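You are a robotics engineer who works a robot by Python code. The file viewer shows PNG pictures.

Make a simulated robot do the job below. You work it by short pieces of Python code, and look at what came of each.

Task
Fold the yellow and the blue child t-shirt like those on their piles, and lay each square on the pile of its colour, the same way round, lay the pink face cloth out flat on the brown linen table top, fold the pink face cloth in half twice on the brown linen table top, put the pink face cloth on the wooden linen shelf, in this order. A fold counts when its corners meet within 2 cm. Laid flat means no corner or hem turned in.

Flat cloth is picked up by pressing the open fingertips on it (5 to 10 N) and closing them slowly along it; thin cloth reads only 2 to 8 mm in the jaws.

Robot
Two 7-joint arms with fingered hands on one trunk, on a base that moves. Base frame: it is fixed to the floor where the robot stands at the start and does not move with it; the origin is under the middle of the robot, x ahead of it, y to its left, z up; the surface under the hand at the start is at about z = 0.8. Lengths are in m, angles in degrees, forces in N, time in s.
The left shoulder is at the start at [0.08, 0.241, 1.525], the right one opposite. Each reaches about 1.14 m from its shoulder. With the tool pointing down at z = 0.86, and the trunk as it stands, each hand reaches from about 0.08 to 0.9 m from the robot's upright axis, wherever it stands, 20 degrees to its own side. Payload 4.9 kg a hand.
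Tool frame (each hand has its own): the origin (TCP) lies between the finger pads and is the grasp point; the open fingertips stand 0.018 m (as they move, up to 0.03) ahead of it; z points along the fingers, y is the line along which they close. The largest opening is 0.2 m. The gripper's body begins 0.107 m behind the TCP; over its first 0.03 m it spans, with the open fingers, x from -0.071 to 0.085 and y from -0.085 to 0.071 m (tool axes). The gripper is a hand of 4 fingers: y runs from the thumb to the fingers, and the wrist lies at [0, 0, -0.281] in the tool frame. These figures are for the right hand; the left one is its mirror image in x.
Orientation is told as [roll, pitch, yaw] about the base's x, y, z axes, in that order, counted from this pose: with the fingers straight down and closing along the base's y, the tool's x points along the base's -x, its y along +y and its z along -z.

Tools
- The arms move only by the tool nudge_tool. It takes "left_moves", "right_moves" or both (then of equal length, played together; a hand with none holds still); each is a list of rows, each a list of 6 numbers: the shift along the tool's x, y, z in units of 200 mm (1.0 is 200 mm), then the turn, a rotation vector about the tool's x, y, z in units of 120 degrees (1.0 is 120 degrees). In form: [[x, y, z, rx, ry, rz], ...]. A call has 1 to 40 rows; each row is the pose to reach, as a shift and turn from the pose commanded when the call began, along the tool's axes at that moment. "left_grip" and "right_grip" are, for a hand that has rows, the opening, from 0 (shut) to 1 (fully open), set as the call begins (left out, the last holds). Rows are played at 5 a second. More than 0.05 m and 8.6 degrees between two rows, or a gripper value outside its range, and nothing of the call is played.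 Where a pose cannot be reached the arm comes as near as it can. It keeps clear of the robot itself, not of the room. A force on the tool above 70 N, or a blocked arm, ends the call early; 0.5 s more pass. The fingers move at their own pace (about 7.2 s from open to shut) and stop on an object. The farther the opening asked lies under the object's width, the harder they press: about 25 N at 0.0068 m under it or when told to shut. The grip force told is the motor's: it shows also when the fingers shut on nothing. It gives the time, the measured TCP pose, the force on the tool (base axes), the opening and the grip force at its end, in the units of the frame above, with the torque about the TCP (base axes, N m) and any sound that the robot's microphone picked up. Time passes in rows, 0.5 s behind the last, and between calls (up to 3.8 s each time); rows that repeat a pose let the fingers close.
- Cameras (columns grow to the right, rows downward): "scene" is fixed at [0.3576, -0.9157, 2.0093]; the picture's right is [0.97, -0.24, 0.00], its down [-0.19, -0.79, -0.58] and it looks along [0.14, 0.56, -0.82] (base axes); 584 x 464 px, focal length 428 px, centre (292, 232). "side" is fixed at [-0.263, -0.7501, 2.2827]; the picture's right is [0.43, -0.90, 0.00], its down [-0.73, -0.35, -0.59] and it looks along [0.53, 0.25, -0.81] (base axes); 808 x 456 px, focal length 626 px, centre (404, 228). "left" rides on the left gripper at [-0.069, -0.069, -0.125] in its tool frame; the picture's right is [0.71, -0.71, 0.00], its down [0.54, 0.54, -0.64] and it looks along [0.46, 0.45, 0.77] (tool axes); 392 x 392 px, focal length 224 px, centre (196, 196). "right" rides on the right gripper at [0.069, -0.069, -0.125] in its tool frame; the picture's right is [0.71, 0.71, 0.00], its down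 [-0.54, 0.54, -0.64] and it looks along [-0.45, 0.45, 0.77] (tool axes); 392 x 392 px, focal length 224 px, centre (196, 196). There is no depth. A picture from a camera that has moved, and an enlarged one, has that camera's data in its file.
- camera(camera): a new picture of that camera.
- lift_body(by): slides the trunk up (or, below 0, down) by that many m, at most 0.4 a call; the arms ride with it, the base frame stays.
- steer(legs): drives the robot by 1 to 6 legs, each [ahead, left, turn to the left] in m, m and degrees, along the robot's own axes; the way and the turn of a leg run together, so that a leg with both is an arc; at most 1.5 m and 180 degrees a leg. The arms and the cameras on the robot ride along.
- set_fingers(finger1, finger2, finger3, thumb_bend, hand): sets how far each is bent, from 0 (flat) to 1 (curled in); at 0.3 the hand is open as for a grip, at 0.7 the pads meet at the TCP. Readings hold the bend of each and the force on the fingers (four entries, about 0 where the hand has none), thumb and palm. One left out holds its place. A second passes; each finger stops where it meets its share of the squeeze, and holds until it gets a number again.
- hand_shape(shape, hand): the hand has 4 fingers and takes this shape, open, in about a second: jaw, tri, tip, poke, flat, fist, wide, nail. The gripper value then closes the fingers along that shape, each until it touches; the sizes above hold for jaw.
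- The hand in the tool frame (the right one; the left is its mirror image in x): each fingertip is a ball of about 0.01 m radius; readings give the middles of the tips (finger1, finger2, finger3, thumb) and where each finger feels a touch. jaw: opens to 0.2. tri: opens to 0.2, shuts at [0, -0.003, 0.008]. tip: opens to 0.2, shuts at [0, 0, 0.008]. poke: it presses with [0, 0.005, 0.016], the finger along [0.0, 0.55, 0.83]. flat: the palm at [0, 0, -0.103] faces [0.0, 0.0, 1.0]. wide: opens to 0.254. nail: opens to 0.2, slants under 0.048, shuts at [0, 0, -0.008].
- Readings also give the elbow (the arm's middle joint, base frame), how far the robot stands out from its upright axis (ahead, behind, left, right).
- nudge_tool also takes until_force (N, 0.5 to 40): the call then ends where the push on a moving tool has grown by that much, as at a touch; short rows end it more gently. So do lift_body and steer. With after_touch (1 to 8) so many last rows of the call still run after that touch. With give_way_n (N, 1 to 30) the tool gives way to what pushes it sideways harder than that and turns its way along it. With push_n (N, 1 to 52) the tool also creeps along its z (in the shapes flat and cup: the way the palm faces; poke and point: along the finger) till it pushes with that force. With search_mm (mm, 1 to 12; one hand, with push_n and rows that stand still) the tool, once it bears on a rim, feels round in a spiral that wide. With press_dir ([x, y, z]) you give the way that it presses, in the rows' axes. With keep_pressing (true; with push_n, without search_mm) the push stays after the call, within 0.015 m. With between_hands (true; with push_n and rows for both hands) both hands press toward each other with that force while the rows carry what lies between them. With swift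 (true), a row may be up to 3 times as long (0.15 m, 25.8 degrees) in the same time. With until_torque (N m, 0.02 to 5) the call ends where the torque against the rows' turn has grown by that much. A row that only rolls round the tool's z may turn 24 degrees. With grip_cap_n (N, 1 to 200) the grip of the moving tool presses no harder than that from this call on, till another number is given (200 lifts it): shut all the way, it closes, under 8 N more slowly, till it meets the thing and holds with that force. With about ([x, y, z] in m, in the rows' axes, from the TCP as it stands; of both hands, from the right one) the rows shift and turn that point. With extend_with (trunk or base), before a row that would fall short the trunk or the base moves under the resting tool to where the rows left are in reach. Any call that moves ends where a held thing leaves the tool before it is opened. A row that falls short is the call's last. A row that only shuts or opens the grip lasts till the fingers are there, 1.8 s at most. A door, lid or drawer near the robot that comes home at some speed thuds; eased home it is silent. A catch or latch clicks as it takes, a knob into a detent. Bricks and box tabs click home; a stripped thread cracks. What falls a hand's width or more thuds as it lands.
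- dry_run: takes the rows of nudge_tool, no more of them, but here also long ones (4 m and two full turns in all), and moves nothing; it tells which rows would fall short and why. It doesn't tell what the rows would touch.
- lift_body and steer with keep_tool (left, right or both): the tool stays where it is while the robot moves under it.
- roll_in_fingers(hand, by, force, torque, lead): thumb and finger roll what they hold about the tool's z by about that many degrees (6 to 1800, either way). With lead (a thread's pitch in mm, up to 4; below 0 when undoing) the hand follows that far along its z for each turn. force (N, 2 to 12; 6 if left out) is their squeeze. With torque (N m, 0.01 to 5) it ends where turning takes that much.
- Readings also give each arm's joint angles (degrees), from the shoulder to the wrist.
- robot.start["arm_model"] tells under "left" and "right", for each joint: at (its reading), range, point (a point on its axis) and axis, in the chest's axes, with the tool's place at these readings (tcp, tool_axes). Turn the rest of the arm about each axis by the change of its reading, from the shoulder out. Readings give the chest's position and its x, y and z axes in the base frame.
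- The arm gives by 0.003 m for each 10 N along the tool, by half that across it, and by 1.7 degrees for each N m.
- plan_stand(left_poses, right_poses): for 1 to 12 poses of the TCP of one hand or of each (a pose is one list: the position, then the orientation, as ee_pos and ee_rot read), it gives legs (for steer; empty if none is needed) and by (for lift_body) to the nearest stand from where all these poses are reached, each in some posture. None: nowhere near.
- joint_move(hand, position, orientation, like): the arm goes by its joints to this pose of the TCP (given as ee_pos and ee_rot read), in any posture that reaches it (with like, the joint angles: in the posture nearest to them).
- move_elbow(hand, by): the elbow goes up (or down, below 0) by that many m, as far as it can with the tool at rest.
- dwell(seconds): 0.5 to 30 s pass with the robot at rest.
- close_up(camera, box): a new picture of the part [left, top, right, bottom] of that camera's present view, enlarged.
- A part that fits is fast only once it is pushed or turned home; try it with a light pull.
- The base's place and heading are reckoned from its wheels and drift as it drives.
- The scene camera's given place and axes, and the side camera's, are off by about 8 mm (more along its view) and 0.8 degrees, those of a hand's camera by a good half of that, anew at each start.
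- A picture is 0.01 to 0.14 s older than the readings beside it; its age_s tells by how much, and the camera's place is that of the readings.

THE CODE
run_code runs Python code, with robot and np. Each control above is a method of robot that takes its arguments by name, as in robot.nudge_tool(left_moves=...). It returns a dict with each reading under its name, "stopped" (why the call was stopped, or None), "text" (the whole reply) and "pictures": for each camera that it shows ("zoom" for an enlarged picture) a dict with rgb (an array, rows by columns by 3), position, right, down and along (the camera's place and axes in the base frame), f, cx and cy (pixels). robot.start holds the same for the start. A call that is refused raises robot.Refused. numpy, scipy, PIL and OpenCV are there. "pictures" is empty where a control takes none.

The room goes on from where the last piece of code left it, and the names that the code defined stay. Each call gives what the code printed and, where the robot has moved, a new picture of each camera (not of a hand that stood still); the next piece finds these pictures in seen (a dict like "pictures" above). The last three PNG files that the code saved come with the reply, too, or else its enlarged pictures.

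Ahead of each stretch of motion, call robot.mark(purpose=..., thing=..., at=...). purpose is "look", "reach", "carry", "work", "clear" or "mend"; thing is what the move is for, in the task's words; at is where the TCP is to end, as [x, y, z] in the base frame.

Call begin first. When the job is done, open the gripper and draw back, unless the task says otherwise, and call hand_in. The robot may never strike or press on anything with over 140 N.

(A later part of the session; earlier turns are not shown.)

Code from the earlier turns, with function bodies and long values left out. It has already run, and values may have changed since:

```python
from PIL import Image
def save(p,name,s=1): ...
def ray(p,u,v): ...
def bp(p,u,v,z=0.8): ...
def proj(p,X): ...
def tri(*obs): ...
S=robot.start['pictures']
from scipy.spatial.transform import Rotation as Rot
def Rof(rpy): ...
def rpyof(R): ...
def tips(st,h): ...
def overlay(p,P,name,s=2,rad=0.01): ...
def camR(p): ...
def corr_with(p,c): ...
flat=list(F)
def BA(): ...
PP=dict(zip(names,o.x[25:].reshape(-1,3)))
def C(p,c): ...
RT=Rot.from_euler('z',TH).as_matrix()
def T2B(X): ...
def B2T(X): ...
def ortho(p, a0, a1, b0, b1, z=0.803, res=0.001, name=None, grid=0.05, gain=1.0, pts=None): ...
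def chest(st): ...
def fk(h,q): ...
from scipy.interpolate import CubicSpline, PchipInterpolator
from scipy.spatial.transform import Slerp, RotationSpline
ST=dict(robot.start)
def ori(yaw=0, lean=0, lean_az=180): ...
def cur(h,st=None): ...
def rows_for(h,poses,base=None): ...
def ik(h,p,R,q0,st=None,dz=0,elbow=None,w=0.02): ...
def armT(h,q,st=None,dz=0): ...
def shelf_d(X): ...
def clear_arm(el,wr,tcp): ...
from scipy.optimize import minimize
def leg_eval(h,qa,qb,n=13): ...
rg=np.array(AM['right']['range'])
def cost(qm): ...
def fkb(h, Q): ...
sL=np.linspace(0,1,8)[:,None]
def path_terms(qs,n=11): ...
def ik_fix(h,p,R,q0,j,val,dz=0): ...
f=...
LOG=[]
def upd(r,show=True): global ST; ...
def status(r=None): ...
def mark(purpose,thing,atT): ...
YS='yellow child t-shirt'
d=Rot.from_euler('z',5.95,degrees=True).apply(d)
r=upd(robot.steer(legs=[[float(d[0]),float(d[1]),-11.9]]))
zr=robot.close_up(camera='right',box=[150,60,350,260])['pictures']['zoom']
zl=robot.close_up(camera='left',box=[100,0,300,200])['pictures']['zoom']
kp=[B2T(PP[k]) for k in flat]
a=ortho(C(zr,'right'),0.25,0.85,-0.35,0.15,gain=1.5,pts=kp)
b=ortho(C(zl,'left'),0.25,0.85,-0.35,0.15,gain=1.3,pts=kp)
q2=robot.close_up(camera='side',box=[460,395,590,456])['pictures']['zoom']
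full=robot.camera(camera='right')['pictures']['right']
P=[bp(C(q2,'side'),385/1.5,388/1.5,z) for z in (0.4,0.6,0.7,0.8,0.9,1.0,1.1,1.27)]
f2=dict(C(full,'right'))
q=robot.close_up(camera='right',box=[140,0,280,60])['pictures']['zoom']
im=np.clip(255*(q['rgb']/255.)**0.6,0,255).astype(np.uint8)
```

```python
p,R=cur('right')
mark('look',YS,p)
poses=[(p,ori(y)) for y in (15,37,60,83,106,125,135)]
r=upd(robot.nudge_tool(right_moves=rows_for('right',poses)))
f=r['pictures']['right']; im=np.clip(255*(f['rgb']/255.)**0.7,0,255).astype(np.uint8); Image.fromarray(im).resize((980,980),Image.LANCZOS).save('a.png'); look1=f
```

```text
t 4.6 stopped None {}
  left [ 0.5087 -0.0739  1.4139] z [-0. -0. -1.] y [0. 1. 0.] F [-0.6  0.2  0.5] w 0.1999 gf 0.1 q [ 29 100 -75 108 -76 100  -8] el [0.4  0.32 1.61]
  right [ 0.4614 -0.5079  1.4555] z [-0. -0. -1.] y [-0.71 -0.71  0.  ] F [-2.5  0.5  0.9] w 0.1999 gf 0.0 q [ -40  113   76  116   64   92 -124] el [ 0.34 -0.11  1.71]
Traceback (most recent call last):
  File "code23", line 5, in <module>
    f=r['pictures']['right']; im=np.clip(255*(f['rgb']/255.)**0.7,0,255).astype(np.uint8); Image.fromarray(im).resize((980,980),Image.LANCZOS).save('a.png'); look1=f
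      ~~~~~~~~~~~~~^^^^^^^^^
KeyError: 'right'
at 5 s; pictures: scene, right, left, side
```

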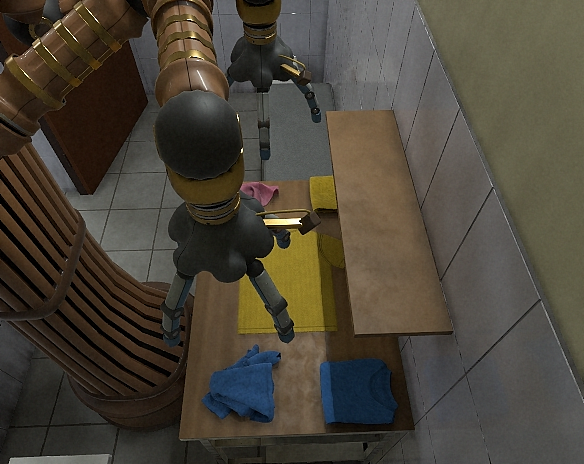

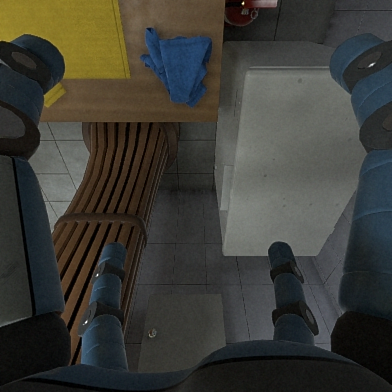

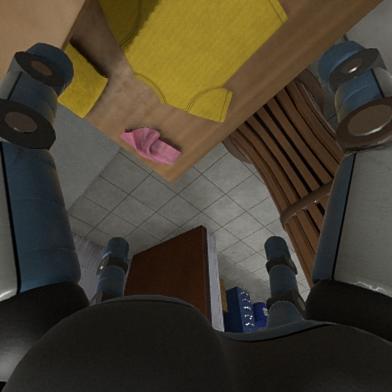

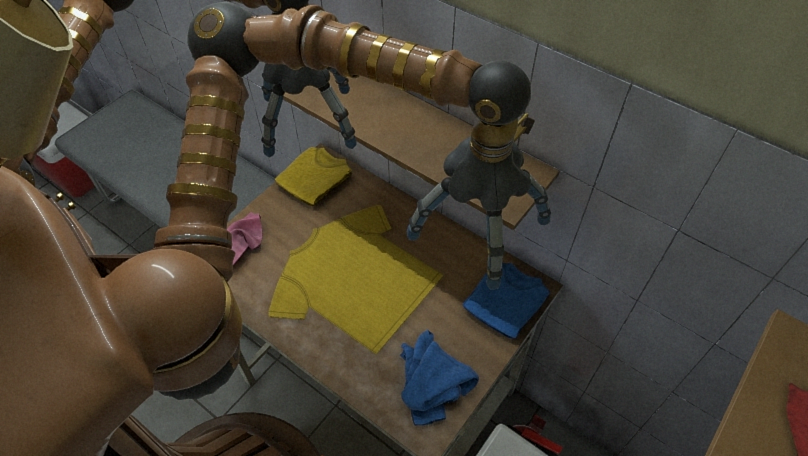

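```python
look1=robot.close_up(camera='right',box=[150,20,392,300])['pictures']['zoom']
im=np.clip(255*(look1['rgb']/255.)**0.7,0,255).astype(np.uint8); Image.fromarray(im).resize((980,980),Image.LANCZOS).save('a.png')
f=C(seen['right'],'right')
print(B2T(tri((f,225,43),(C(q2,'side'),385/1.5,388/1.5))[0]),tri((f,225,43),(C(q2,'side'),385/1.5,388/1.5))[1])
for uv in ((223,256),(224,243)):
  for uv2 in ((108,455),(11,458)):
    X,e=tri((f,*uv),(C(S['scene'],'scene'),*uv2)); print(uv,uv2,B2T(X).round(3),e)
```

```text
[ 0.48083834 -0.62222129  0.6661    ] [0.0191, 0.0191]
(223, 256) (108, 455) [ 0.248 -0.626  1.316] [0.0789, 0.0789]
(223, 256) (11, 458) [ 0.029 -0.628  1.17 ] [0.0514, 0.0514]
(224, 243) (108, 455) [ 0.231 -0.626  1.274] [0.0726, 0.0726]
(224, 243) (11, 458) [-0.007 -0.629  1.1  ] [0.039, 0.039]
at 5 s; pictures: a.png
```

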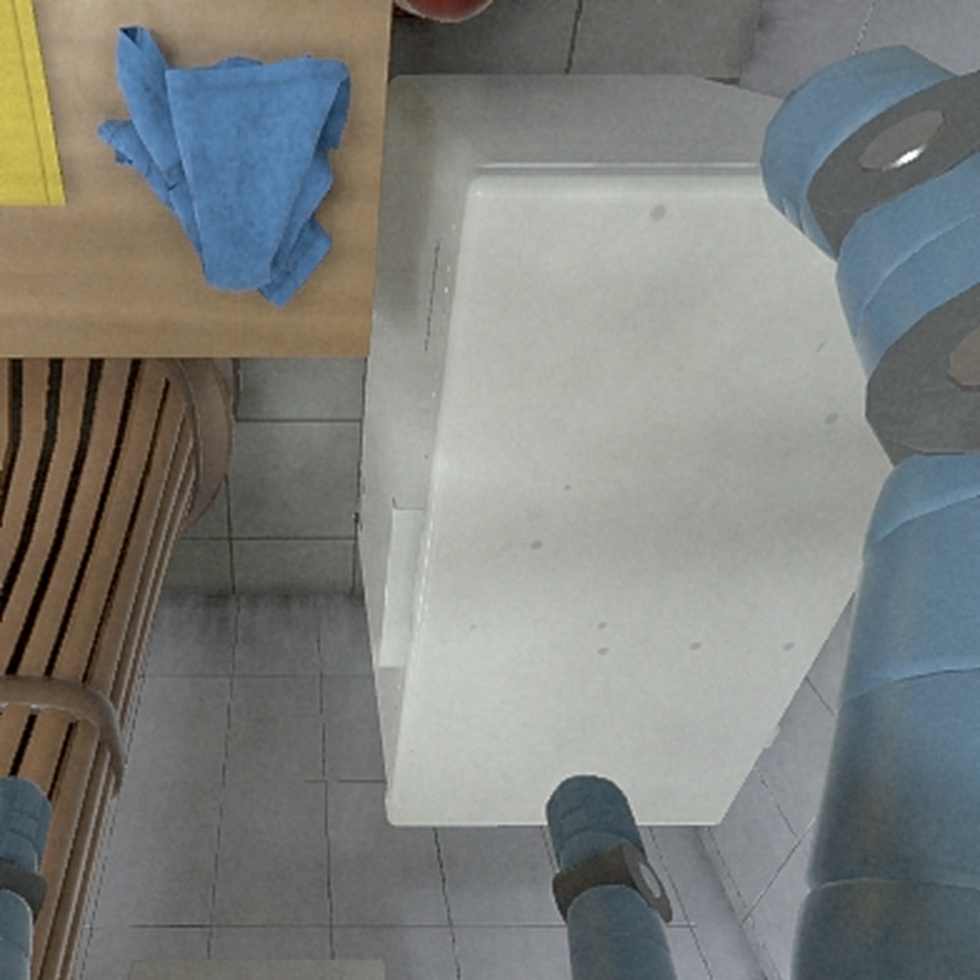

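```python
X,e=tri((C(look1,'right'),472/2.5,180/2.5),(C(q2,'side'),385/1.5,388/1.5)); print(B2T(X).round(3),e); zw_=X[2]
for uv in ((472,180),(388,824),(718,824)): print(B2T(bp(C(look1,'right'),uv[0]/2.5,uv[1]/2.5,zw_)).round(3))
for uv in ((395,76),(690,76),(357,530)): print('floor',B2T(bp(C(look1,'right'),uv[0]/2.5,uv[1]/2.5,0.02)).round(3))
print(B2T(bp(C(S['scene'],'scene'),11,458,zw_)),B2T(bp(C(S['scene'],'scene'),108,455,zw_)))
```

```text
[ 0.423 -0.655  0.847] [0.0014, 0.0014]
[ 0.422 -0.654  0.847]
[-0.469 -0.652  0.847]
[-0.47  -1.165  0.847]
floor [ 0.418 -0.673  0.02 ]
floor [ 0.417 -1.158  0.02 ]
floor [-0.471 -0.655  0.02 ]
[-0.12656335 -0.61948274  0.8473    ] [ 0.10498643 -0.62069796  0.8473    ]
at 5 s; pictures: none, as the robot has not moved
```

```python
q0=np.array(ST['right_joint angles'])
PL,tl,Rl=armT('left',ST['left_joint angles'])
LEFTPTS=np.vstack([PL[3]+(PL[5]-PL[3])*sL,PL[5]+(tl-PL[5])*sL]+[tl+Rl@np.array(v) for v in ([.08,0,0],[-.08,0,0],[0,.08,0],[0,-.08,0])])
BASE=B2T(ST['chest position'])[:2]
def path_terms(qs,n=11):
    L=0;devs=[];pen=0;out=[]
    for qa,qb in zip(qs[:-1],qs[1:]):
        P,T,R=fkb('right',qa+(qb-qa)*np.linspace(0,1,n)[:,None])
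        d=T[-1]-T[0]; u=np.clip((T-T[0])@d/(d@d+1e-9),0,1); dev=np.linalg.norm(T-T[0]-u[:,None]*d,axis=1).max(); devs.append(dev)
        L+=np.linalg.norm(np.diff(T,axis=0),axis=1).sum()+0.5*np.linalg.norm(np.diff(P[:,5],axis=0),axis=1).sum()+0.003*np.abs(qb-qa).max()
        pen+=30*max(0,dev-0.16)+30*max(0,min(T[0,2],T[-1,2])-0.03-T[:,2].min())
        for X,r in ((T,0.22),(P[:,5],0.13),((T+P[:,5])/2,0.16),(P[:,3],0.10),((P[:,3]+P[:,5])/2,0.09)):
            pen+=5*(np.maximum(0,r-shelf_d(X)).sum()+np.maximum(0,X[:,0]+r-0.873).sum()+np.maximum(0,-1.0+r-X[:,1]).sum())
            pen+=5*np.maximum(0,r+0.06-np.linalg.norm(X[:,None]-LEFTPTS[None],axis=2).min(1)).sum()
            pen+=5*np.maximum(0,r+0.15-np.linalg.norm(X[:,:2]-BASE,axis=1)).sum()
        pen+=5*np.maximum(0,1.0-T[:,2]).sum()
        out.append(np.c_[T,R[:,:,2],P[:,3]])
    return L,devs,pen,out
def pose_pen(q):
    P,T,R=fkb('right',q); T=T[0];R=R[0]
    return 1.2*np.linalg.norm(T-[0.41,-0.29,0.9])+0.4*np.linalg.norm(Rot.from_matrix(R.T@ori(0)).as_rotvec())+0.05*(max(0,15-q[1])+max(0,q[2]+35)+max(0,q[5]+40))
res=[]
rng=np.random.default_rng(0)
for k in range(8):
    qf0=np.array([45,25,-60,115,40,-85,-50.])+rng.normal(0,10,7); qm0=np.array([0,20,10,110,50,10,-90.])+rng.normal(0,25,7)
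    f=lambda x:(lambda a:a[0]+a[2])(path_terms([q0,x[:7],x[7:]],9))+pose_pen(x[7:])
    bd=list(zip(rg[:,0]+8,rg[:,1]-8))*2
    o=minimize(f,np.clip(np.r_[qm0,qf0],np.array(bd)[:,0],np.array(bd)[:,1]),method='SLSQP',bounds=bd,options={'maxiter':120,'eps':0.05,'ftol':1e-7})
    o=minimize(f,o.x,method='Powell',bounds=bd,options={'maxfev':1500,'xtol':0.3})
    a=path_terms([q0,o.x[:7],o.x[7:]]); print(round(o.fun,2),o.x.round(0),np.round(a[1],2),round(a[2],2)); res.append((o.fun,o.x[:7],o.x[7:]))
res.sort(key=lambda t:t[0]); _,qm,qf=res[0]
for x in path_terms([q0,qm,qf])[3]: print(x.round(2))
```

```text
13.24 [-50. -49.  76. 125.  75. -11.  -9.  36.  15. -48. 108.  39.  93.   8.] [0.14 0.11] 2.65
3.56 [ 38.  19.   9. 139.  50.  25. -30.  76.  16. -35. 139.  48. -86. -99.] [0.16 0.15] 0.36
4.41 [  10.    8.   34.  138.   94.    0. -152.   79.   21.  -43.  139.   61.  -83.  -84.] [0.16 0.14] 1.68
3.52 [  41.   19.   -4.  131.   58.   41. -107.   83.   15.  -47.  134.   43.  -64. -105.] [0.12 0.14] 0.26
3.73 [  6.  11.  19. 132.  77.  27. -22.  86.  15. -44. 134.  76. -96. -85.] [0.16 0.16] 0.88
3.68 [   3.    8.   43.  138.   35.    2.  -19.   70.   24.  -35.  132.   31. -107. -101.] [0.16 0.15] 0.9
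4.05 [ 42.  20. -11. 134.  67.  37. -31.  69.  66. -44. 136.  33. -69. -50.] [0.16 0.16] 0.28
11.68 [-55. -55.  43. 134.  52.  25. -45.  32.  16. -48. 107.  38. 100.  -2.] [0.14 0.03] 1.17
[[ 0.45 -0.51  1.46  0.    0.   -1.    0.34 -0.11  1.71]
 [ 0.4  -0.62  1.48 -0.08 -0.27 -0.96  0.39 -0.15  1.65]
 [ 0.33 -0.71  1.52 -0.23 -0.49 -0.84  0.42 -0.2   1.58]
 [ 0.26 -0.76  1.57 -0.42 -0.64 -0.65  0.44 -0.25  1.51]
 [ 0.2  -0.78  1.63 -0.59 -0.7  -0.4   0.44 -0.31  1.44]
 [ 0.17 -0.78  1.69 -0.71 -0.69 -0.12  0.42 -0.37  1.37]
 [ 0.16 -0.77  1.73 -0.76 -0.63  0.15  0.39 -0.42  1.31]
 [ 0.17 -0.75  1.75 -0.73 -0.55  0.41  0.34 -0.46  1.25]
 [ 0.2  -0.74  1.75 -0.62 -0.49  0.62  0.28 -0.48  1.2 ]
 [ 0.23 -0.74  1.73 -0.46 -0.46  0.76  0.21 -0.48  1.15]
 [ 0.27 -0.74  1.69 -0.27 -0.47  0.84  0.14 -0.46  1.12]]
[[ 0.27 -0.74  1.69 -0.27 -0.47  0.84  0.14 -0.46  1.12]
 [ 0.31 -0.72  1.7  -0.09 -0.42  0.9   0.13 -0.47  1.11]
 [ 0.36 -0.71  1.71  0.11 -0.36  0.93  0.13 -0.47  1.11]
 [ 0.41 -0.69  1.7   0.3  -0.3   0.91  0.12 -0.48  1.11]
 [ 0.46 -0.67  1.67  0.48 -0.24  0.84  0.11 -0.48  1.11]
 [ 0.5  -0.66  1.64  0.65 -0.19  0.74  0.1  -0.48  1.11]
 [ 0.54 -0.64  1.6   0.78 -0.14  0.6   0.09 -0.48  1.11]
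 [ 0.57 -0.63  1.55  0.89 -0.09  0.44  0.08 -0.48  1.11]
 [ 0.58 -0.62  1.49  0.96 -0.06  0.26  0.07 -0.48  1.1 ]
 [ 0.59 -0.61  1.43  1.   -0.03  0.06  0.06 -0.48  1.1 ]
 [ 0.58 -0.6   1.37  0.99  0.   -0.14  0.05 -0.48  1.1 ]]
at 5 s; pictures: none, as the robot has not moved
```

```python
pf=[0.44,-0.37,1.16]
for q1 in (75,82,90):
    qq,c=ik_fix('right',pf,ori(0),[q1,60,-100,130,50,-100,-30],0,q1); print(qq.round(0),armT('right',qq)[0][3].round(2),round(c,5))
qf,c=ik_fix('right',pf,ori(0),[85,60,-100,130,50,-100,-30],5,-100); print(qf.round(0),armT('right',qf)[0][3].round(2),c)
res=[]
bd=list(zip(rg[:,0]+8,rg[:,1]-8))*2
inits=[np.r_[[41,19,-4,131,58,41,-107],[83,25,-55,134,50,-64,-90]],np.r_[[20,50,20,120,60,50,-100],[70,30,-50,130,55,-30,-70]],np.r_[[30,10,20,120,60,30,-100],[80,30,-70,125,55,-50,-70]],np.r_[[60,-20,40,120,60,30,-100],[95,20,-80,125,55,-50,-70]]]
for x0 in inits:
    f=lambda x:(lambda a:a[0]+a[2])(path_terms([q0,x[:7],x[7:],qf],9))
    o=minimize(f,x0.astype(float),method='SLSQP',bounds=bd,options={'maxiter':150,'eps':0.05,'ftol':1e-8})
    o=minimize(f,o.x,method='Powell',bounds=bd,options={'maxfev':2500,'xtol':0.3})
    a=path_terms([q0,o.x[:7],o.x[7:],qf]); print(round(o.fun,2),o.x.round(0),np.round(a[1],2),round(a[2],2)); res.append((o.fun,o.x[:7],o.x[7:]))
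res.sort(key=lambda t:t[0]); _,qa_,qb_=res[0]
for x in path_terms([q0,qa_,qb_,qf])[3]: print(x.round(2))
```

```text
[  67.   67.  -90.  129.   72. -104.  -30.] [ 0.2  -0.71  1.35] 0.01092
[  68.   67.  -90.  130.   71. -104.  -31.] [ 0.19 -0.71  1.35] 0.03438
[  69.   66.  -90.  130.   71. -103.  -31.] [ 0.19 -0.71  1.34] 0.07717
[  66.   71.  -92.  129.   74. -100.  -28.] [ 0.21 -0.71  1.38] 6.419398392991106e-29
3.24 [  47.   26.   -8.  128.   47.   35. -160.   99.   46.  -38.  138.   97.  -87.  -66.] [0.16 0.16 0.07] 0.29
12.03 [  28.   47.    3.  114.   49.   52.  -51.  -11.   61.   18.  105.   54.  -60. -138.] [0.16 0.15 0.16] 10.14
3.29 [ 39.  24.  -0. 132.  50.  31. -35.  99.  44. -43. 139.  89. -79.  21.] [0.16 0.16 0.07] 0.52
3.14 [ 41.  28.   2. 123.  35.  32. -71.  99.  40. -43. 139.  92. -89.  21.] [0.16 0.16 0.06] 0.3
[[ 0.45 -0.51  1.46  0.    0.   -1.    0.34 -0.11  1.71]
 [ 0.39 -0.63  1.48 -0.11 -0.27 -0.96  0.39 -0.15  1.65]
 [ 0.32 -0.71  1.53 -0.29 -0.49 -0.82  0.42 -0.2   1.59]
 [ 0.24 -0.76  1.59 -0.5  -0.61 -0.62  0.44 -0.25  1.53]
 [ 0.18 -0.78  1.66 -0.68 -0.64 -0.36  0.45 -0.31  1.47]
 [ 0.15 -0.78  1.72 -0.81 -0.59 -0.06  0.43 -0.37  1.41]
 [ 0.14 -0.76  1.78 -0.84 -0.49  0.23  0.41 -0.43  1.35]
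 [ 0.16 -0.74  1.81 -0.78 -0.38  0.5   0.36 -0.47  1.29]
 [ 0.2  -0.73  1.82 -0.64 -0.29  0.71  0.31 -0.5   1.24]
 [ 0.25 -0.73  1.8  -0.44 -0.24  0.87  0.25 -0.51  1.19]
 [ 0.3  -0.74  1.76 -0.21 -0.25  0.95  0.19 -0.51  1.15]]
[[ 0.3  -0.74  1.76 -0.21 -0.25  0.95  0.19 -0.51  1.15]
 [ 0.33 -0.75  1.78 -0.02 -0.27  0.96  0.18 -0.53  1.16]
 [ 0.37 -0.75  1.79  0.17 -0.25  0.95  0.17 -0.55  1.16]
 [ 0.41 -0.74  1.79  0.37 -0.2   0.91  0.15 -0.57  1.17]
 [ 0.44 -0.72  1.77  0.56 -0.13  0.82  0.13 -0.59  1.17]
 [ 0.47 -0.69  1.74  0.73 -0.03  0.69  0.11 -0.6   1.18]
 [ 0.49 -0.66  1.7   0.86  0.08  0.51  0.09 -0.62  1.18]
 [ 0.5  -0.63  1.65  0.93  0.19  0.3   0.06 -0.63  1.19]
 [ 0.49 -0.6   1.58  0.95  0.29  0.07  0.04 -0.64  1.19]
 [ 0.46 -0.57  1.51  0.91  0.37 -0.17  0.01 -0.65  1.19]
 [ 0.41 -0.55  1.44  0.8   0.44 -0.41 -0.02 -0.65  1.2 ]]
[[ 0.41 -0.55  1.44  0.8   0.44 -0.41 -0.02 -0.65  1.2 ]
 [ 0.43 -0.52  1.42  0.72  0.48 -0.5   0.   -0.67  1.22]
 [ 0.45 -0.49  1.39  0.63  0.5  -0.59  0.02 -0.68  1.23]
 [ 0.46 -0.46  1.36  0.54  0.5  -0.67  0.04 -0.69  1.25]
 [ 0.47 -0.43  1.33  0.45  0.49 -0.75  0.07 -0.7   1.27]
 [ 0.47 -0.41  1.3   0.35  0.45 -0.82  0.09 -0.71  1.28]
 [ 0.47 -0.39  1.27  0.26  0.39 -0.88  0.11 -0.72  1.3 ]
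 [ 0.46 -0.38  1.24  0.18  0.31 -0.93  0.14 -0.72  1.32]
 [ 0.45 -0.37  1.21  0.11  0.22 -0.97  0.16 -0.72  1.34]
 [ 0.45 -0.37  1.18  0.05  0.11 -0.99  0.19 -0.72  1.36]
 [ 0.44 -0.37  1.16  0.    0.   -1.    0.21 -0.71  1.38]]
at 5 s; pictures: none, as the robot has not moved
```

```python
def jm(h,q,show=True):
    P,t,R=armT(h,q)
    return upd(robot.joint_move(hand=h,position=[float(x) for x in T2B(t)],orientation=[float(x) for x in rpyof(RT@R)],like=[float(x) for x in q]),show)
qa_=qa_.copy();qb_=qb_.copy();qa_[6]=-90;qb_[6]=-50
print(path_terms([q0,qa_,qb_,qf])[:3])
mark('reach',YS,[0.41,-0.28,0.82])
for q in (qa_,qb_,qf):
    r=jm('right',q)
    if r['stopped'] or np.abs(np.array(ST['right_joint angles'])-q).max()>35: print('check'); break
```

```text
(np.float64(3.0151719605418474), [np.float64(0.16144461270826252), np.float64(0.16149348267750505), np.float64(0.05965354784228552)], np.float64(0.2978520381261023))
Traceback (most recent call last):
  File "code28", line 8, in <module>
    r=jm('right',q)
  File "code28", line 3, in jm
    return upd(robot.joint_move(hand=h,position=[float(x) for x in T2B(t)],orientation=[float(x) for x in rpyof(RT@R)],like=[float(x) for x in q]),show)
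               ~~~~~~~~~~~~~~~~^^^^^^^^^^^^^^^^^^^^^^^^^^^^^^^^^^^^^^^^^^^^^^^^^^^^^^^^^^^^^^^^^^^^^^^^^^^^^^^^^^^^^^^^^^^^^^^^^^^^^^^^^^^^^^^^^^^
Refused: it found no way there; nothing moved
at 5 s; pictures: scene, side
```

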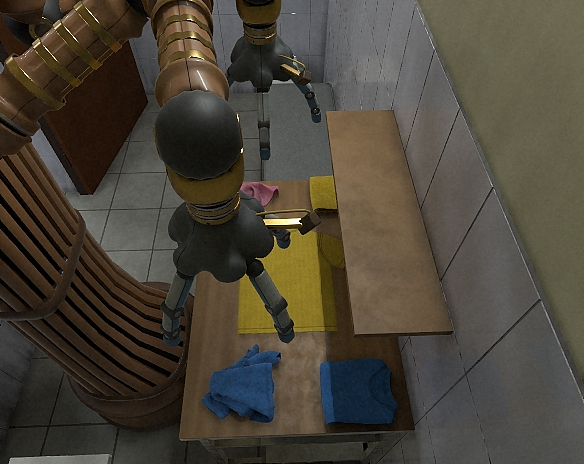

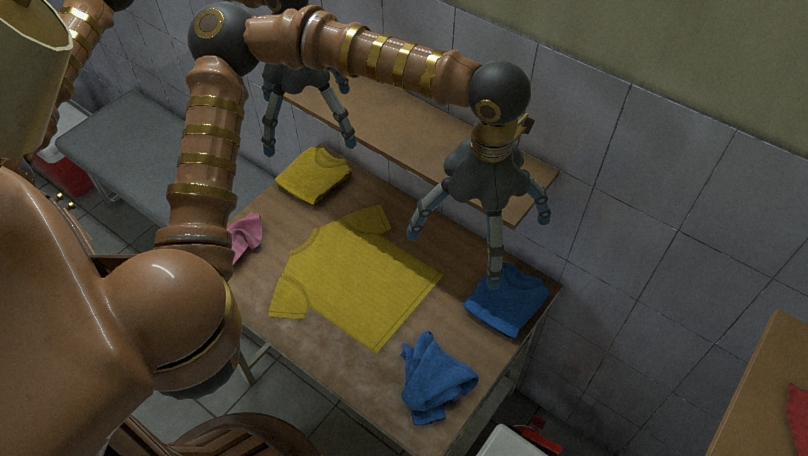

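```python
cands=[]
for pf,yaw in (([0.38,-0.52,1.15],0),([0.36,-0.50,1.0],0)):
    q,c=ik_fix('right',pf,ori(yaw),[75,60,-100,130,60,-100,-30],5,-95); cands.append(q); print(q.round(0),c,armT('right',q)[0][3].round(2))
try:
    r=jm('right',cands[0])
except robot.Refused as e: print('refused',e)
```

```text
[ 89.  75. -97. 132.  75. -95. -47.] 1.7067294869703406e-29 [ 0.05 -0.77  1.41]
[  96.   57. -110.  127.   52.  -95.  -55.] 1.1542689364602635e-28 [ 0.   -0.71  1.27]
refused it found no way there; nothing moved
at 5 s; pictures: scene, side
```

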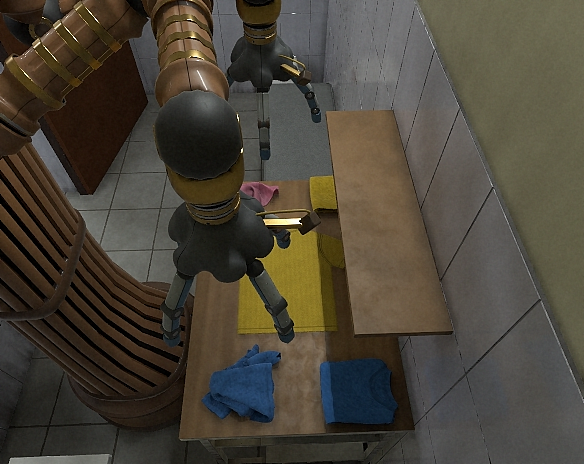

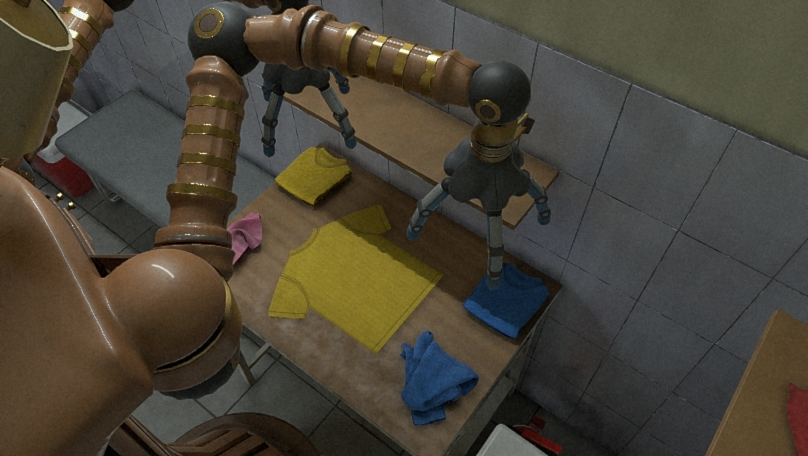

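```python
def path_terms2(qs,n=7,dmax=0.09):
    L=0;devs=[];pen=0;out=[]
    for qa,qb in zip(qs[:-1],qs[1:]):
        s=np.linspace(0,1,n)[:,None]
        P,T,R=fkb('right',qa+(qb-qa)*s)
        dev=np.linalg.norm(T-T[0]-s*(T[-1]-T[0]),axis=1).max(); devs.append(dev)
        L+=np.linalg.norm(np.diff(T,axis=0),axis=1).sum()+0.5*np.linalg.norm(np.diff(P[:,5],axis=0),axis=1).sum()+0.00003*((qb-qa)**2).sum()
        pen+=300*max(0,dev-dmax)**2+300*max(0,min(T[0,2],T[-1,2])-0.01-T[:,2].min())**2
        for X,r in ((T,0.22),(P[:,5],0.13),((T+P[:,5])/2,0.16),(P[:,3],0.12),((P[:,3]+P[:,5])/2,0.11)):
            pen+=50*((np.maximum(0,r-shelf_d(X))**2).sum()+(np.maximum(0,X[:,0]+r-0.873)**2).sum()+(np.maximum(0,-1.0+r-X[:,1])**2).sum())
            pen+=50*(np.maximum(0,r+0.06-np.linalg.norm(X[:,None]-LEFTPTS[None],axis=2).min(1))**2).sum()
            pen+=50*(np.maximum(0,r+0.2-np.linalg.norm(X[:,:2]-BASE,axis=1))**2).sum()
        pen+=0.003*(np.maximum(0,15-(qa+(qb-qa)*s)[:,1])**2).sum()
        out.append(np.c_[T,R[:,:,2],P[:,3]])
    return L,devs,pen,out
x0=np.r_[[-25,60,60,120,64,50,-100],[20,25,5,120,64,0,-76],[65,40,-55,125,68,-50,-52]].astype(float)
bd=list(zip(rg[:,0]+10,rg[:,1]-10))*3
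f=lambda x:(lambda a:a[0]+a[2])(path_terms2([q0,x[:7],x[7:14],x[14:],qf]))
o=minimize(lambda y:f(y*50),x0/50,method='L-BFGS-B',bounds=np.array(bd)/50,options={'maxiter':150,'eps':1e-4})
QS=list((o.x*50).reshape(3,7))+[qf]
a=path_terms2([q0]+QS); print(a[:3]); print(np.round(QS))
for x in a[3]: print(x[::2].round(2))
```

```text
(np.float64(2.8346883272013357), [np.float64(0.09465821043581098), np.float64(0.09255545207243039), np.float64(0.09216498475319433), np.float64(0.05646047841865332)], np.float64(0.6723382800439566))
[[ -15.   34.   40.  118.   79.   56. -100.]
 [  37.   15.    1.  123.   90.  -16.  -76.]
 [  94.   19.  -57.  128.   89.  -93.  -52.]
 [  66.   71.  -92.  129.   74. -100.  -28.]]
[[ 0.45 -0.51  1.46  0.    0.   -1.    0.34 -0.11  1.71]
 [ 0.42 -0.67  1.47 -0.17 -0.57 -0.8   0.4  -0.14  1.52]
 [ 0.41 -0.75  1.52 -0.29 -0.91 -0.3   0.38 -0.21  1.32]
 [ 0.45 -0.77  1.52 -0.15 -0.97  0.21  0.27 -0.3   1.17]]
[[ 0.45 -0.77  1.52 -0.15 -0.97  0.21  0.27 -0.3   1.17]
 [ 0.48 -0.78  1.62  0.09 -0.8   0.6   0.24 -0.37  1.14]
 [ 0.52 -0.74  1.64  0.39 -0.5   0.77  0.18 -0.42  1.12]
 [ 0.55 -0.67  1.58  0.67 -0.18  0.72  0.12 -0.44  1.1 ]]
[[ 0.55 -0.67  1.58  0.67 -0.18  0.72  0.12 -0.44  1.1 ]
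 [ 0.58 -0.56  1.54  0.82  0.26  0.51  0.1  -0.47  1.11]
 [ 0.56 -0.47  1.43  0.8   0.6   0.12  0.07 -0.5   1.11]
 [ 0.47 -0.43  1.29  0.57  0.76 -0.32  0.02 -0.51  1.11]]
[[ 0.47 -0.43  1.29  0.57  0.76 -0.32  0.02 -0.51  1.11]
 [ 0.47 -0.36  1.24  0.29  0.69 -0.66  0.07 -0.62  1.17]
 [ 0.45 -0.34  1.19  0.07  0.41 -0.91  0.13 -0.68  1.27]
 [ 0.44 -0.37  1.16  0.    0.   -1.    0.21 -0.71  1.38]]
at 5 s; pictures: none, as the robot has not moved
```

```python
mark('reach',YS,[0.41,-0.28,0.82])
for i,q in enumerate(QS):
    try: r=jm('right',q)
    except robot.Refused as e: print(i,'refused',e); break
    if r['stopped'] or np.abs(np.array(ST['right_joint angles'])-q).max()>35: print('check',i); break
```

```text
0 refused it found no way there; nothing moved
at 5 s; pictures: scene, side
```

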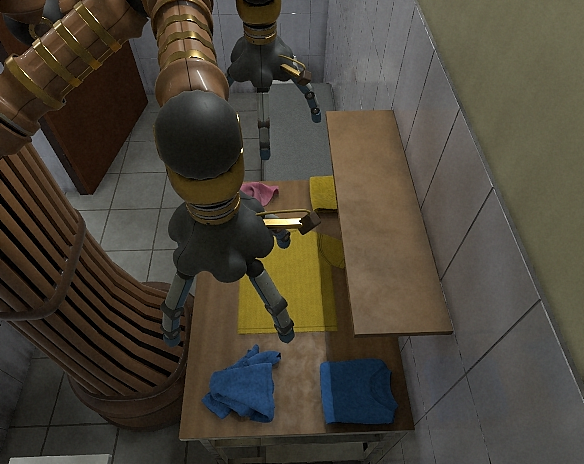

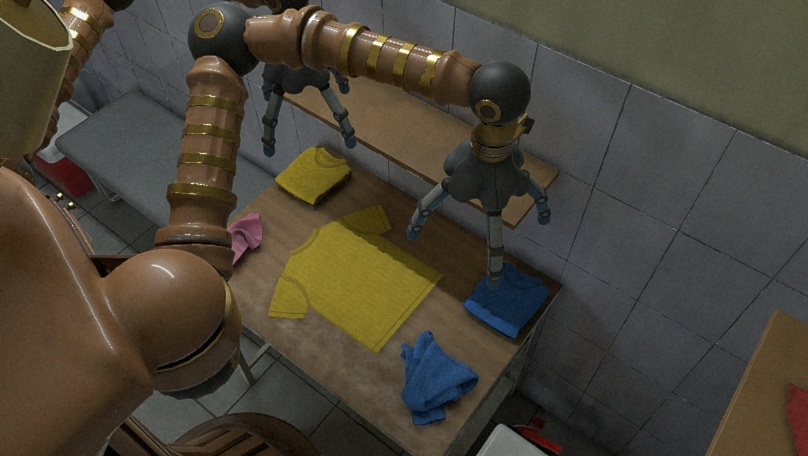

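```python
mark('reach',YS,[0.345,-0.03,0.82])
r=upd(robot.hand_shape(shape='tip',hand='left'),False)
r=upd(robot.hand_shape(shape='tip',hand='right'))
for h in('left','right'): print(ST[h+'_bend'],ST[h+'_fingertips'])
```

```text
t 6.4 stopped None {}
  left [ 0.5092 -0.0739  1.4137] z [-0. -0. -1.] y [0. 1. 0.] F [-0.6  0.2  0.6] w 0.1996 gf 0.1 q [ 29 100 -75 108 -76 100  -8] el [0.4  0.32 1.61]
  right [ 0.462  -0.5077  1.4553] z [-0. -0. -1.] y [-0.71 -0.71  0.  ] F [-2.4  0.4  1. ] w 0.1999 gf 0.0 q [ -40  113   76  116   64   92 -124] el [ 0.34 -0.11  1.71]
[0.0, 0.3, 0.0, 0.3] [[-0.1462, -0.0003, -0.0134], [0.0004, 0.1104, 0.0081], [0.1457, 0.0001, -0.0129], [0.0, -0.1103, 0.0077]]
[0.0, 0.3, 0.0, 0.3] [[0.1424, -0.0005, -0.0111], [-0.0005, 0.1088, 0.0077], [-0.1424, -0.0007, -0.0113], [-0.0008, -0.1099, 0.0082]]
at 6 s; pictures: scene, side
```

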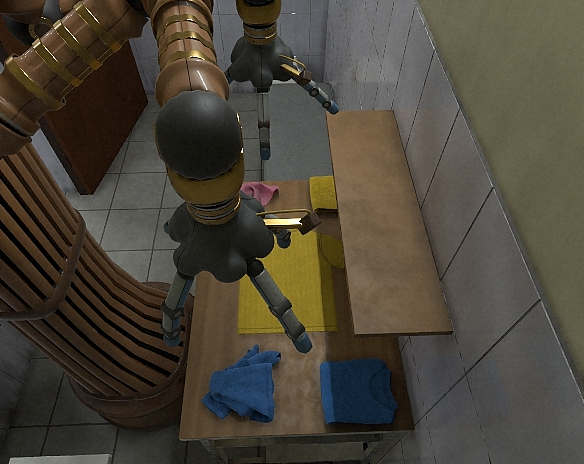

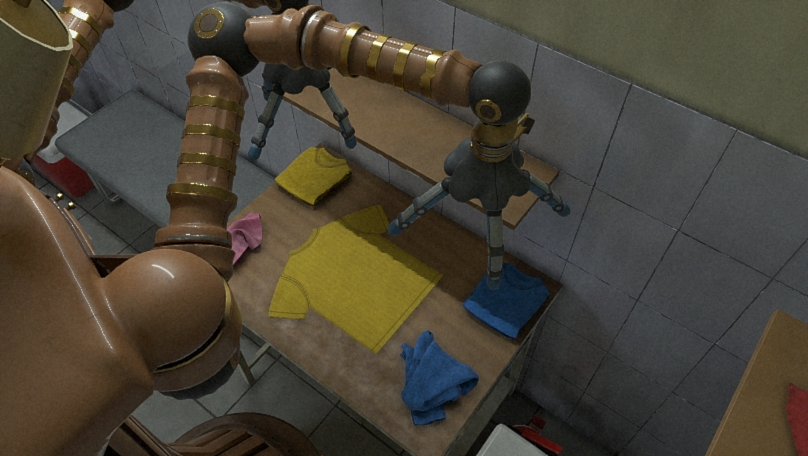

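```python
def ease(n):
    s=np.arange(1,n+1)/n
    return 0.5*s+0.5*(3*s**2-2*s**3)
def path(h,wps,n=None,v=0.04,w=7.0,start=None,times=None):
    """smooth path through waypoints [(p,R)...] from the present pose; returns poses"""
    p0,R0_=start if start is not None else cur(h)
    Ps=np.array([p0]+[np.asarray(p,float) for p,R in wps]); Rs=Rot.from_matrix([R0_]+[R for p,R in wps])
    seg=np.maximum(np.linalg.norm(np.diff(Ps,axis=0),axis=1)/v,np.degrees((Rs[:-1].inv()*Rs[1:]).magnitude())/w)+1e-3
    t=np.r_[0,np.cumsum(seg)] if times is None else np.r_[0,times]*seg.sum()/times[-1]
    if n is None: n=max(2,int(np.ceil(t[-1]*1.2)))
    tt=np.clip(ease(n)*t[-1],0,t[-1])
    P=PchipInterpolator(t,Ps)(tt) if len(t)>2 else Ps[0]+np.outer(tt/t[-1],Ps[1]-Ps[0])
    R=Slerp(t,Rs)(tt).as_matrix()
    return list(zip(P,R))
def steps_ok(h,poses):
    p0,R0_=cur(h); P=np.array([p0]+[p for p,R in poses]); Rs=Rot.from_matrix([R0_]+[R for p,R in poses])
    return np.linalg.norm(np.diff(P,axis=0),axis=1).max(),np.degrees((Rs[:-1].inv()*Rs[1:]).magnitude()).max()
def plan2(L=None,R=None,n=None,v=0.04,w=7.0,times=None):
    hs={h:x for h,x in(('left',L),('right',R)) if x is not None}
    if n is None: n=max(len(path(h,x,v=v,w=w,times=times)) for h,x in hs.items())
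    while True:
        ps={h:path(h,x,n=n,v=v,w=w,times=times) for h,x in hs.items()}
        if all(steps_ok(h,p)[0]<0.049 and steps_ok(h,p)[1]<8.4 for h,p in ps.items()): return ps
        n+=1
def dry(ps,verbose=False):
    r=robot.dry_run(**{h+'_moves':rows_for(h,p) for h,p in ps.items()})
    bad={k:v for k,v in r.items() if 'short' in k}
    if bad or verbose: print('DRY',r['text'][:900])
    return not bad
def play(ps,lg=None,rg_=None,check=True,show=True,**kw):
    n=len(next(iter(ps.values())))
    for i in range(0,n,40):
        part={h:p[i:i+40] for h,p in ps.items()}
        if check and not dry(part): raise RuntimeError('dry run falls short')
        a={h+'_moves':rows_for(h,p) for h,p in part.items()}
        if lg is not None: a['left_grip']=float(lg)
        if rg_ is not None: a['right_grip']=float(rg_)
        r=upd(robot.nudge_tool(**a,**kw),show)
        if r['stopped']: break
    return r
mark('reach',YS,[0.345,-0.03,0.82])
r=play(plan2(L=[([0.42,0.10,1.16],ori(32))]),lg=0.2)
PL,tl,Rl=armT('left',ST['left_joint angles'])
LEFTPTS=np.vstack([PL[3]+(PL[5]-PL[3])*sL,PL[5]+(tl-PL[5])*sL]+[tl+Rl@np.array(v) for v in ([.14,0,0],[-.14,0,0])])
q0=np.array(ST['right_joint angles'])
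o=minimize(lambda y:f(y*50),np.r_[QS[0],QS[1],QS[2]]/50,method='L-BFGS-B',bounds=np.array(bd)/50,options={'maxiter':150,'eps':1e-4})
QS=list((o.x*50).reshape(3,7))+[qf]
a=path_terms2([q0]+QS); print(a[:3]); print(np.round(QS))
for x in a[3]: print(x[::2].round(2))
print(ST['left_fingertips'])
```

```text
t 9.8 stopped None {}
  left [0.4193 0.0997 1.1609] z [ 0.  0. -1.] y [-0.53  0.85 -0.  ] F [-0.1 -0.1  0. ] w 0.0425 gf 5.2 q [  56   88 -102  133 -100   83   20] el [0.28 0.49 1.5 ]
  right [ 0.4623 -0.5071  1.4554] z [-0. -0. -1.] y [-0.71 -0.71  0.  ] F [-2.1 -0.6  1.1] w 0.1996 gf 0.1 q [ -40  112   76  116   64   92 -124] el [ 0.34 -0.11  1.7 ]
(np.float64(2.644029622976689), [np.float64(0.09101127192454064), np.float64(0.09074528236784349), np.float64(0.09054728510880808), np.float64(0.09140501015525092)], np.float64(0.008853951842315688))
[[ -34.   39.   40.  122.   77.   62. -100.]
 [  11.   15.   -0.  129.   86.    0.  -76.]
 [  61.   21.  -52.  131.   88.  -71.  -52.]
 [  66.   71.  -92.  129.   74. -100.  -28.]]
[[ 0.46 -0.51  1.46  0.   -0.   -1.    0.34 -0.11  1.7 ]
 [ 0.44 -0.61  1.47 -0.11 -0.54 -0.84  0.38 -0.1   1.53]
 [ 0.45 -0.65  1.52 -0.14 -0.91 -0.4   0.35 -0.12  1.35]
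 [ 0.5  -0.61  1.55  0.04 -0.99  0.11  0.27 -0.19  1.2 ]]
[[ 0.5  -0.61  1.55  0.04 -0.99  0.11  0.27 -0.19  1.2 ]
 [ 0.53 -0.6   1.65  0.18 -0.82  0.54  0.25 -0.27  1.16]
 [ 0.56 -0.54  1.68  0.38 -0.49  0.79  0.21 -0.33  1.13]
 [ 0.58 -0.45  1.64  0.57 -0.11  0.81  0.15 -0.37  1.1 ]]
[[ 0.58 -0.45  1.64  0.57 -0.11  0.81  0.15 -0.37  1.1 ]
 [ 0.59 -0.33  1.63  0.6   0.36  0.71  0.16 -0.41  1.11]
 [ 0.57 -0.23  1.54  0.55  0.74  0.4   0.15 -0.45  1.11]
 [ 0.51 -0.19  1.41  0.39  0.92 -0.04  0.12 -0.49  1.12]]
[[ 0.51 -0.19  1.41  0.39  0.92 -0.04  0.12 -0.49  1.12]
 [ 0.49 -0.17  1.32  0.22  0.84 -0.49  0.17 -0.58  1.18]
 [ 0.46 -0.23  1.22  0.1   0.51 -0.86  0.2  -0.66  1.27]
 [ 0.44 -0.37  1.16  0.   -0.   -1.    0.21 -0.71  1.38]]
[[-0.1437, 0.0004, -0.0105], [0.0004, 0.0247, 0.0055], [0.1445, 0.0005, -0.0109], [-0.0001, -0.0278, 0.0064]]
at 10 s; pictures: scene, left, side
```

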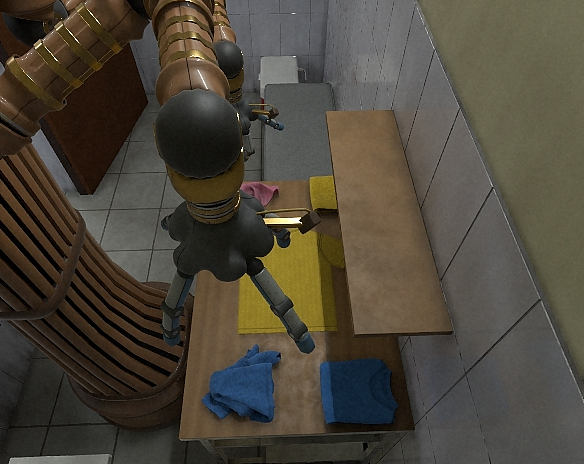

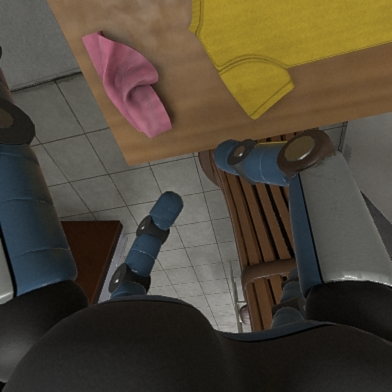

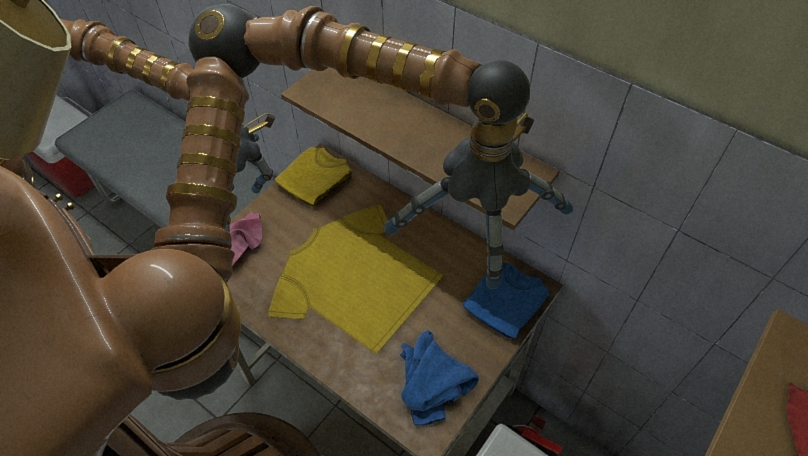

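```python
mark('reach',YS,[0.41,-0.27,0.82])
for i,q in enumerate(QS):
    try: r=jm('right',q)
    except robot.Refused as e: print(i,'refused',e); break
    if r['stopped'] or np.abs(np.array(ST['right_joint angles'])-q).max()>35: print('check',i); break
```

```text
0 refused it found no way there; nothing moved
at 10 s; pictures: scene, side
```

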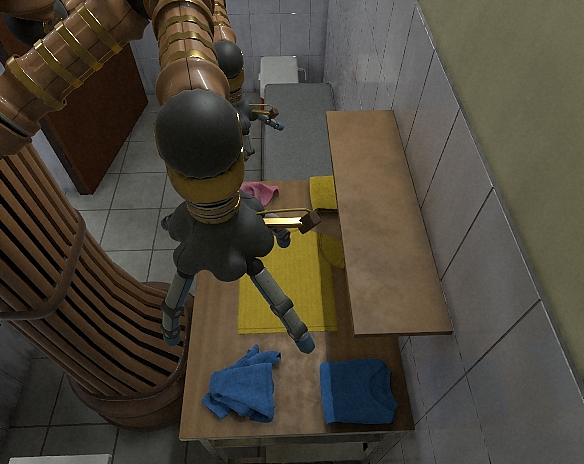

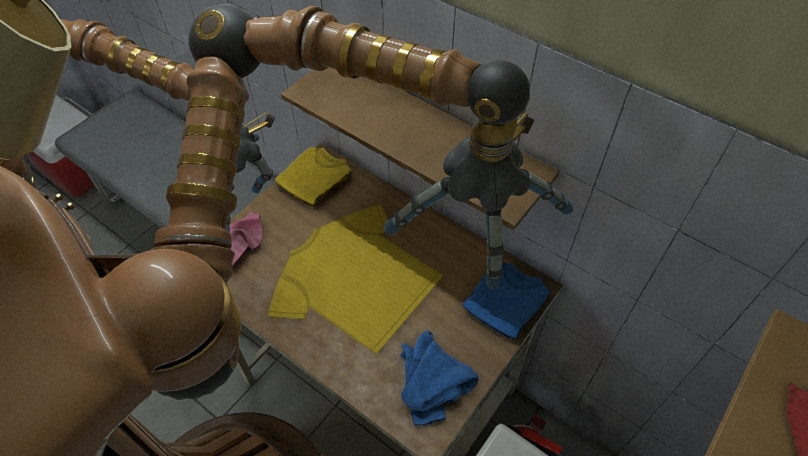

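```python
for h in('left','right'):
    P,t,R=armT(h,ST[h+'_joint angles']); print(h,t.round(3),cur(h)[0].round(3),np.degrees(Rot.from_matrix(R.T@cur(h)[1]).magnitude()))
poses=[]
for qa,qb in zip([q0]+QS[:-1],QS):
    P,T,R=fkb('right',qa+(qb-qa)*np.linspace(0,1,6)[1:,None]); poses+=list(zip(T,R))
for k in (5,10,15,20):
    print(k); dry({'right':poses[:k]},True)
dry({'right':poses+[(np.array([0.41,-0.28,0.83]),ori(0)),(np.array([0.69,-0.28,0.83]),ori(0))]},True)
print('direct')
dry({'right':[(np.array([0.44,-0.4,1.1]),ori(90)),(np.array([0.41,-0.28,0.83]),ori(0)),(np.array([0.69,-0.28,0.83]),ori(0))]},True)
```

```text
left [0.413 0.1   1.164] [0.419 0.1   1.161] 0.2964933328361033
right [ 0.456 -0.508  1.458] [ 0.462 -0.507  1.455] 0.26302808937273886
5
DRY every row is in reach
right fingertips at the last pose, as now bent (base frame): [[0.461, -0.69, 1.659], [0.283, -0.686, 1.619], [0.275, -0.684, 1.437], [0.447, -0.73, 1.48]]
10
DRY every row is in reach
right fingertips at the last pose, as now bent (base frame): [[0.508, -0.422, 1.646], [0.394, -0.55, 1.711], [0.434, -0.701, 1.616], [0.571, -0.582, 1.585]]
15
DRY right hand would fall short: row 12, 13, 14, 15 (row 12: the arm would meet the robot's body; short by 0.036 m and 165.0 degrees; another posture of the arm reaches the last pose; with extend_with the robot looks for a place from which the rows are in reach)
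right fingertips at the last pose, as now bent (base frame): [[0.342, -0.229, 1.358], [0.44, -0.263, 1.508], [0.569, -0.381, 1.454], [0.495, -0.313, 1.301]]
20
DRY right hand would fall short: row 12, 13, 14, 15, 16, 17, 18, 19, 20 (row 12: the arm would meet the robot's body; short by 0.036 m and 165.0 degrees; another posture of the arm reaches the last pose; with extend_with the robot looks for a place from which the rows are in reach)
right fingertips at the last pose, as now bent (base frame): [[0.212, -0.423, 1.172], [0.376, -0.347, 1.151], [0.495, -0.483, 1.173], [0.331, -0.561, 1.152]]
DRY right hand would fall short: row 12, 13, 14, 15, 16, 17, 18, 19, 20, 21, 22 (row 12: the arm would meet the robot's body; short by 0.036 m and 165.0 degrees; another posture of the arm reaches the last pose; with extend_with the robot looks for a place from which the rows are in reach)
right fingertips at the last pose, as now bent (base frame): [[0.475, -0.389, 0.843], [0.64, -0.312, 0.822], [0.759, -0.449, 0.843], [0.594, -0.526, 0.822]]
direct
DRY every row is in reach
right fingertips at the last pose, as now bent (base frame): [[0.475, -0.389, 0.843], [0.64, -0.312, 0.822], [0.759, -0.449, 0.843], [0.594, -0.526, 0.822]]
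at 10 s; pictures: scene, side
```

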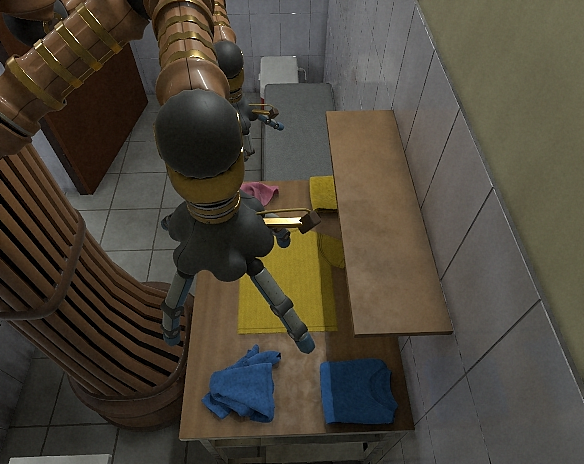

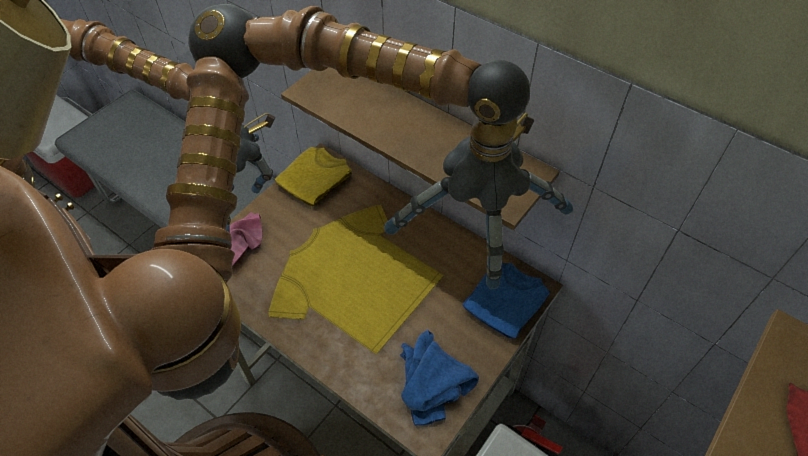

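```python
mark('reach',YS,[0.41,-0.27,0.82])
qh=q0+0.45*(QS[0]-q0)
P,t,R=armT('right',qh); print(qh.round(0),t.round(3),rpyof(RT@R).round(1))
try: r=jm('right',qh); print(ST['right_ee_rot'], armT('right',ST['right_joint angles'])[2].round(2), R.round(2))
except robot.Refused as e: print('refused',e)
```

```text
[ -37.   79.   60.  118.   70.   79. -113.] [ 0.44  -0.633  1.483] [ 34.   31.7 119. ]
t 12.4 stopped None {}
  left [0.4194 0.0999 1.1608] z [ 0.  0. -1.] y [-0.53  0.85 -0.  ] F [-0.7 -0.   0. ] w 0.0402 gf 0.2 q [  56   88 -102  133 -100   83   20] el [0.28 0.49 1.5 ]
  right [ 0.4404 -0.6326  1.4826] z [-0.14 -0.7  -0.71] y [-0.82 -0.32  0.48] F [ 0.2  0.5 -2.1] w 0.1996 gf 0.1 q [ -42   89   67  119   63   69 -110] el [ 0.36 -0.07  1.53]
[34.2, 31.5, 119.2] [[ 0.56 -0.82 -0.14]
 [-0.64 -0.32 -0.69]
 [ 0.52  0.48 -0.71]] [[ 0.56 -0.82 -0.14]
 [-0.64 -0.32 -0.7 ]
 [ 0.53  0.48 -0.71]]
at 12 s; pictures: scene, right, side
```

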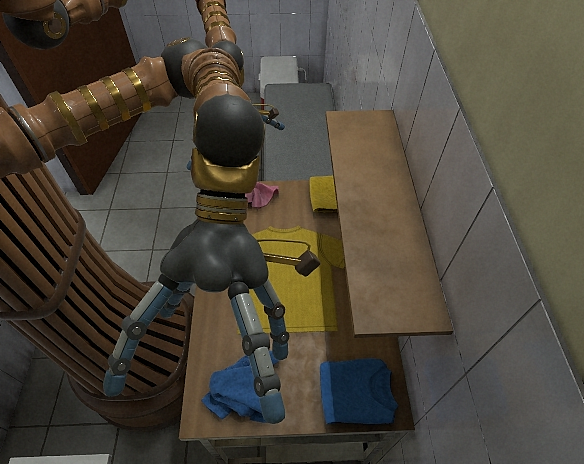

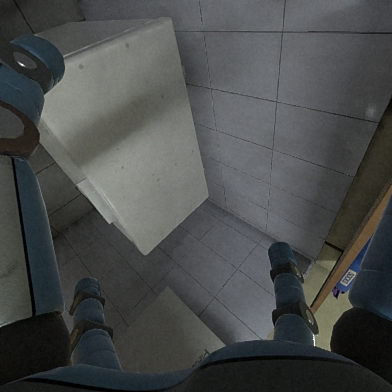

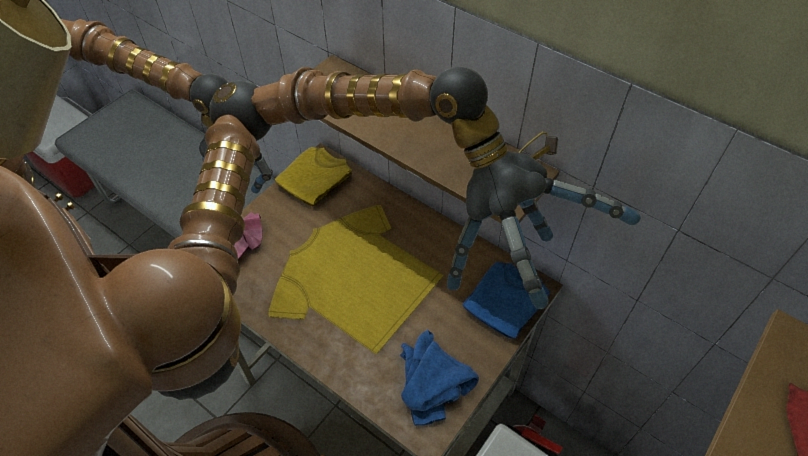

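```python
QP=np.array([q0]+QS)
def qs_(s): return np.array([np.interp(s,np.arange(5),QP[:,j]) for j in range(7)])
for s in (2.5,2.35,2.2,1.7,1.5,1.3,1.1,0.9):
    try:
        r=jm('right',qs_(s)); print('did',s,qs_(s).round(0)); break
    except robot.Refused as e: print(s,'refused',e)
```

```text
2.5 refused it found no way there; nothing moved
2.35 refused it found no way there; nothing moved
2.2 refused it found no way there; nothing moved
1.7 refused it found no way there; nothing moved
1.5 refused it found no way there; nothing moved
1.3 refused it found no way there; nothing moved
1.1 refused it found no way there; nothing moved
t 15.1 stopped None {}
  left [0.4193 0.0998 1.1608] z [ 0.  0. -1.] y [-0.53  0.85 -0.  ] F [-1.1 -0.4 -0.8] w 0.0402 gf 0.0 q [  56   88 -102  133 -100   83   20] el [0.29 0.49 1.5 ]
  right [ 0.4855 -0.6281  1.5463] z [-0.04 -1.   -0.03] y [-0.79  0.01  0.62] F [-1.  -3.5 -2.6] w 0.1996 gf 0.1 q [-57  97  90 122  -8  27 -35] el [0.28 0.01 1.58]
did 0.9 [ -35.   46.   44.  121.   76.   65. -103.]
at 15 s; pictures: scene, right, side
```

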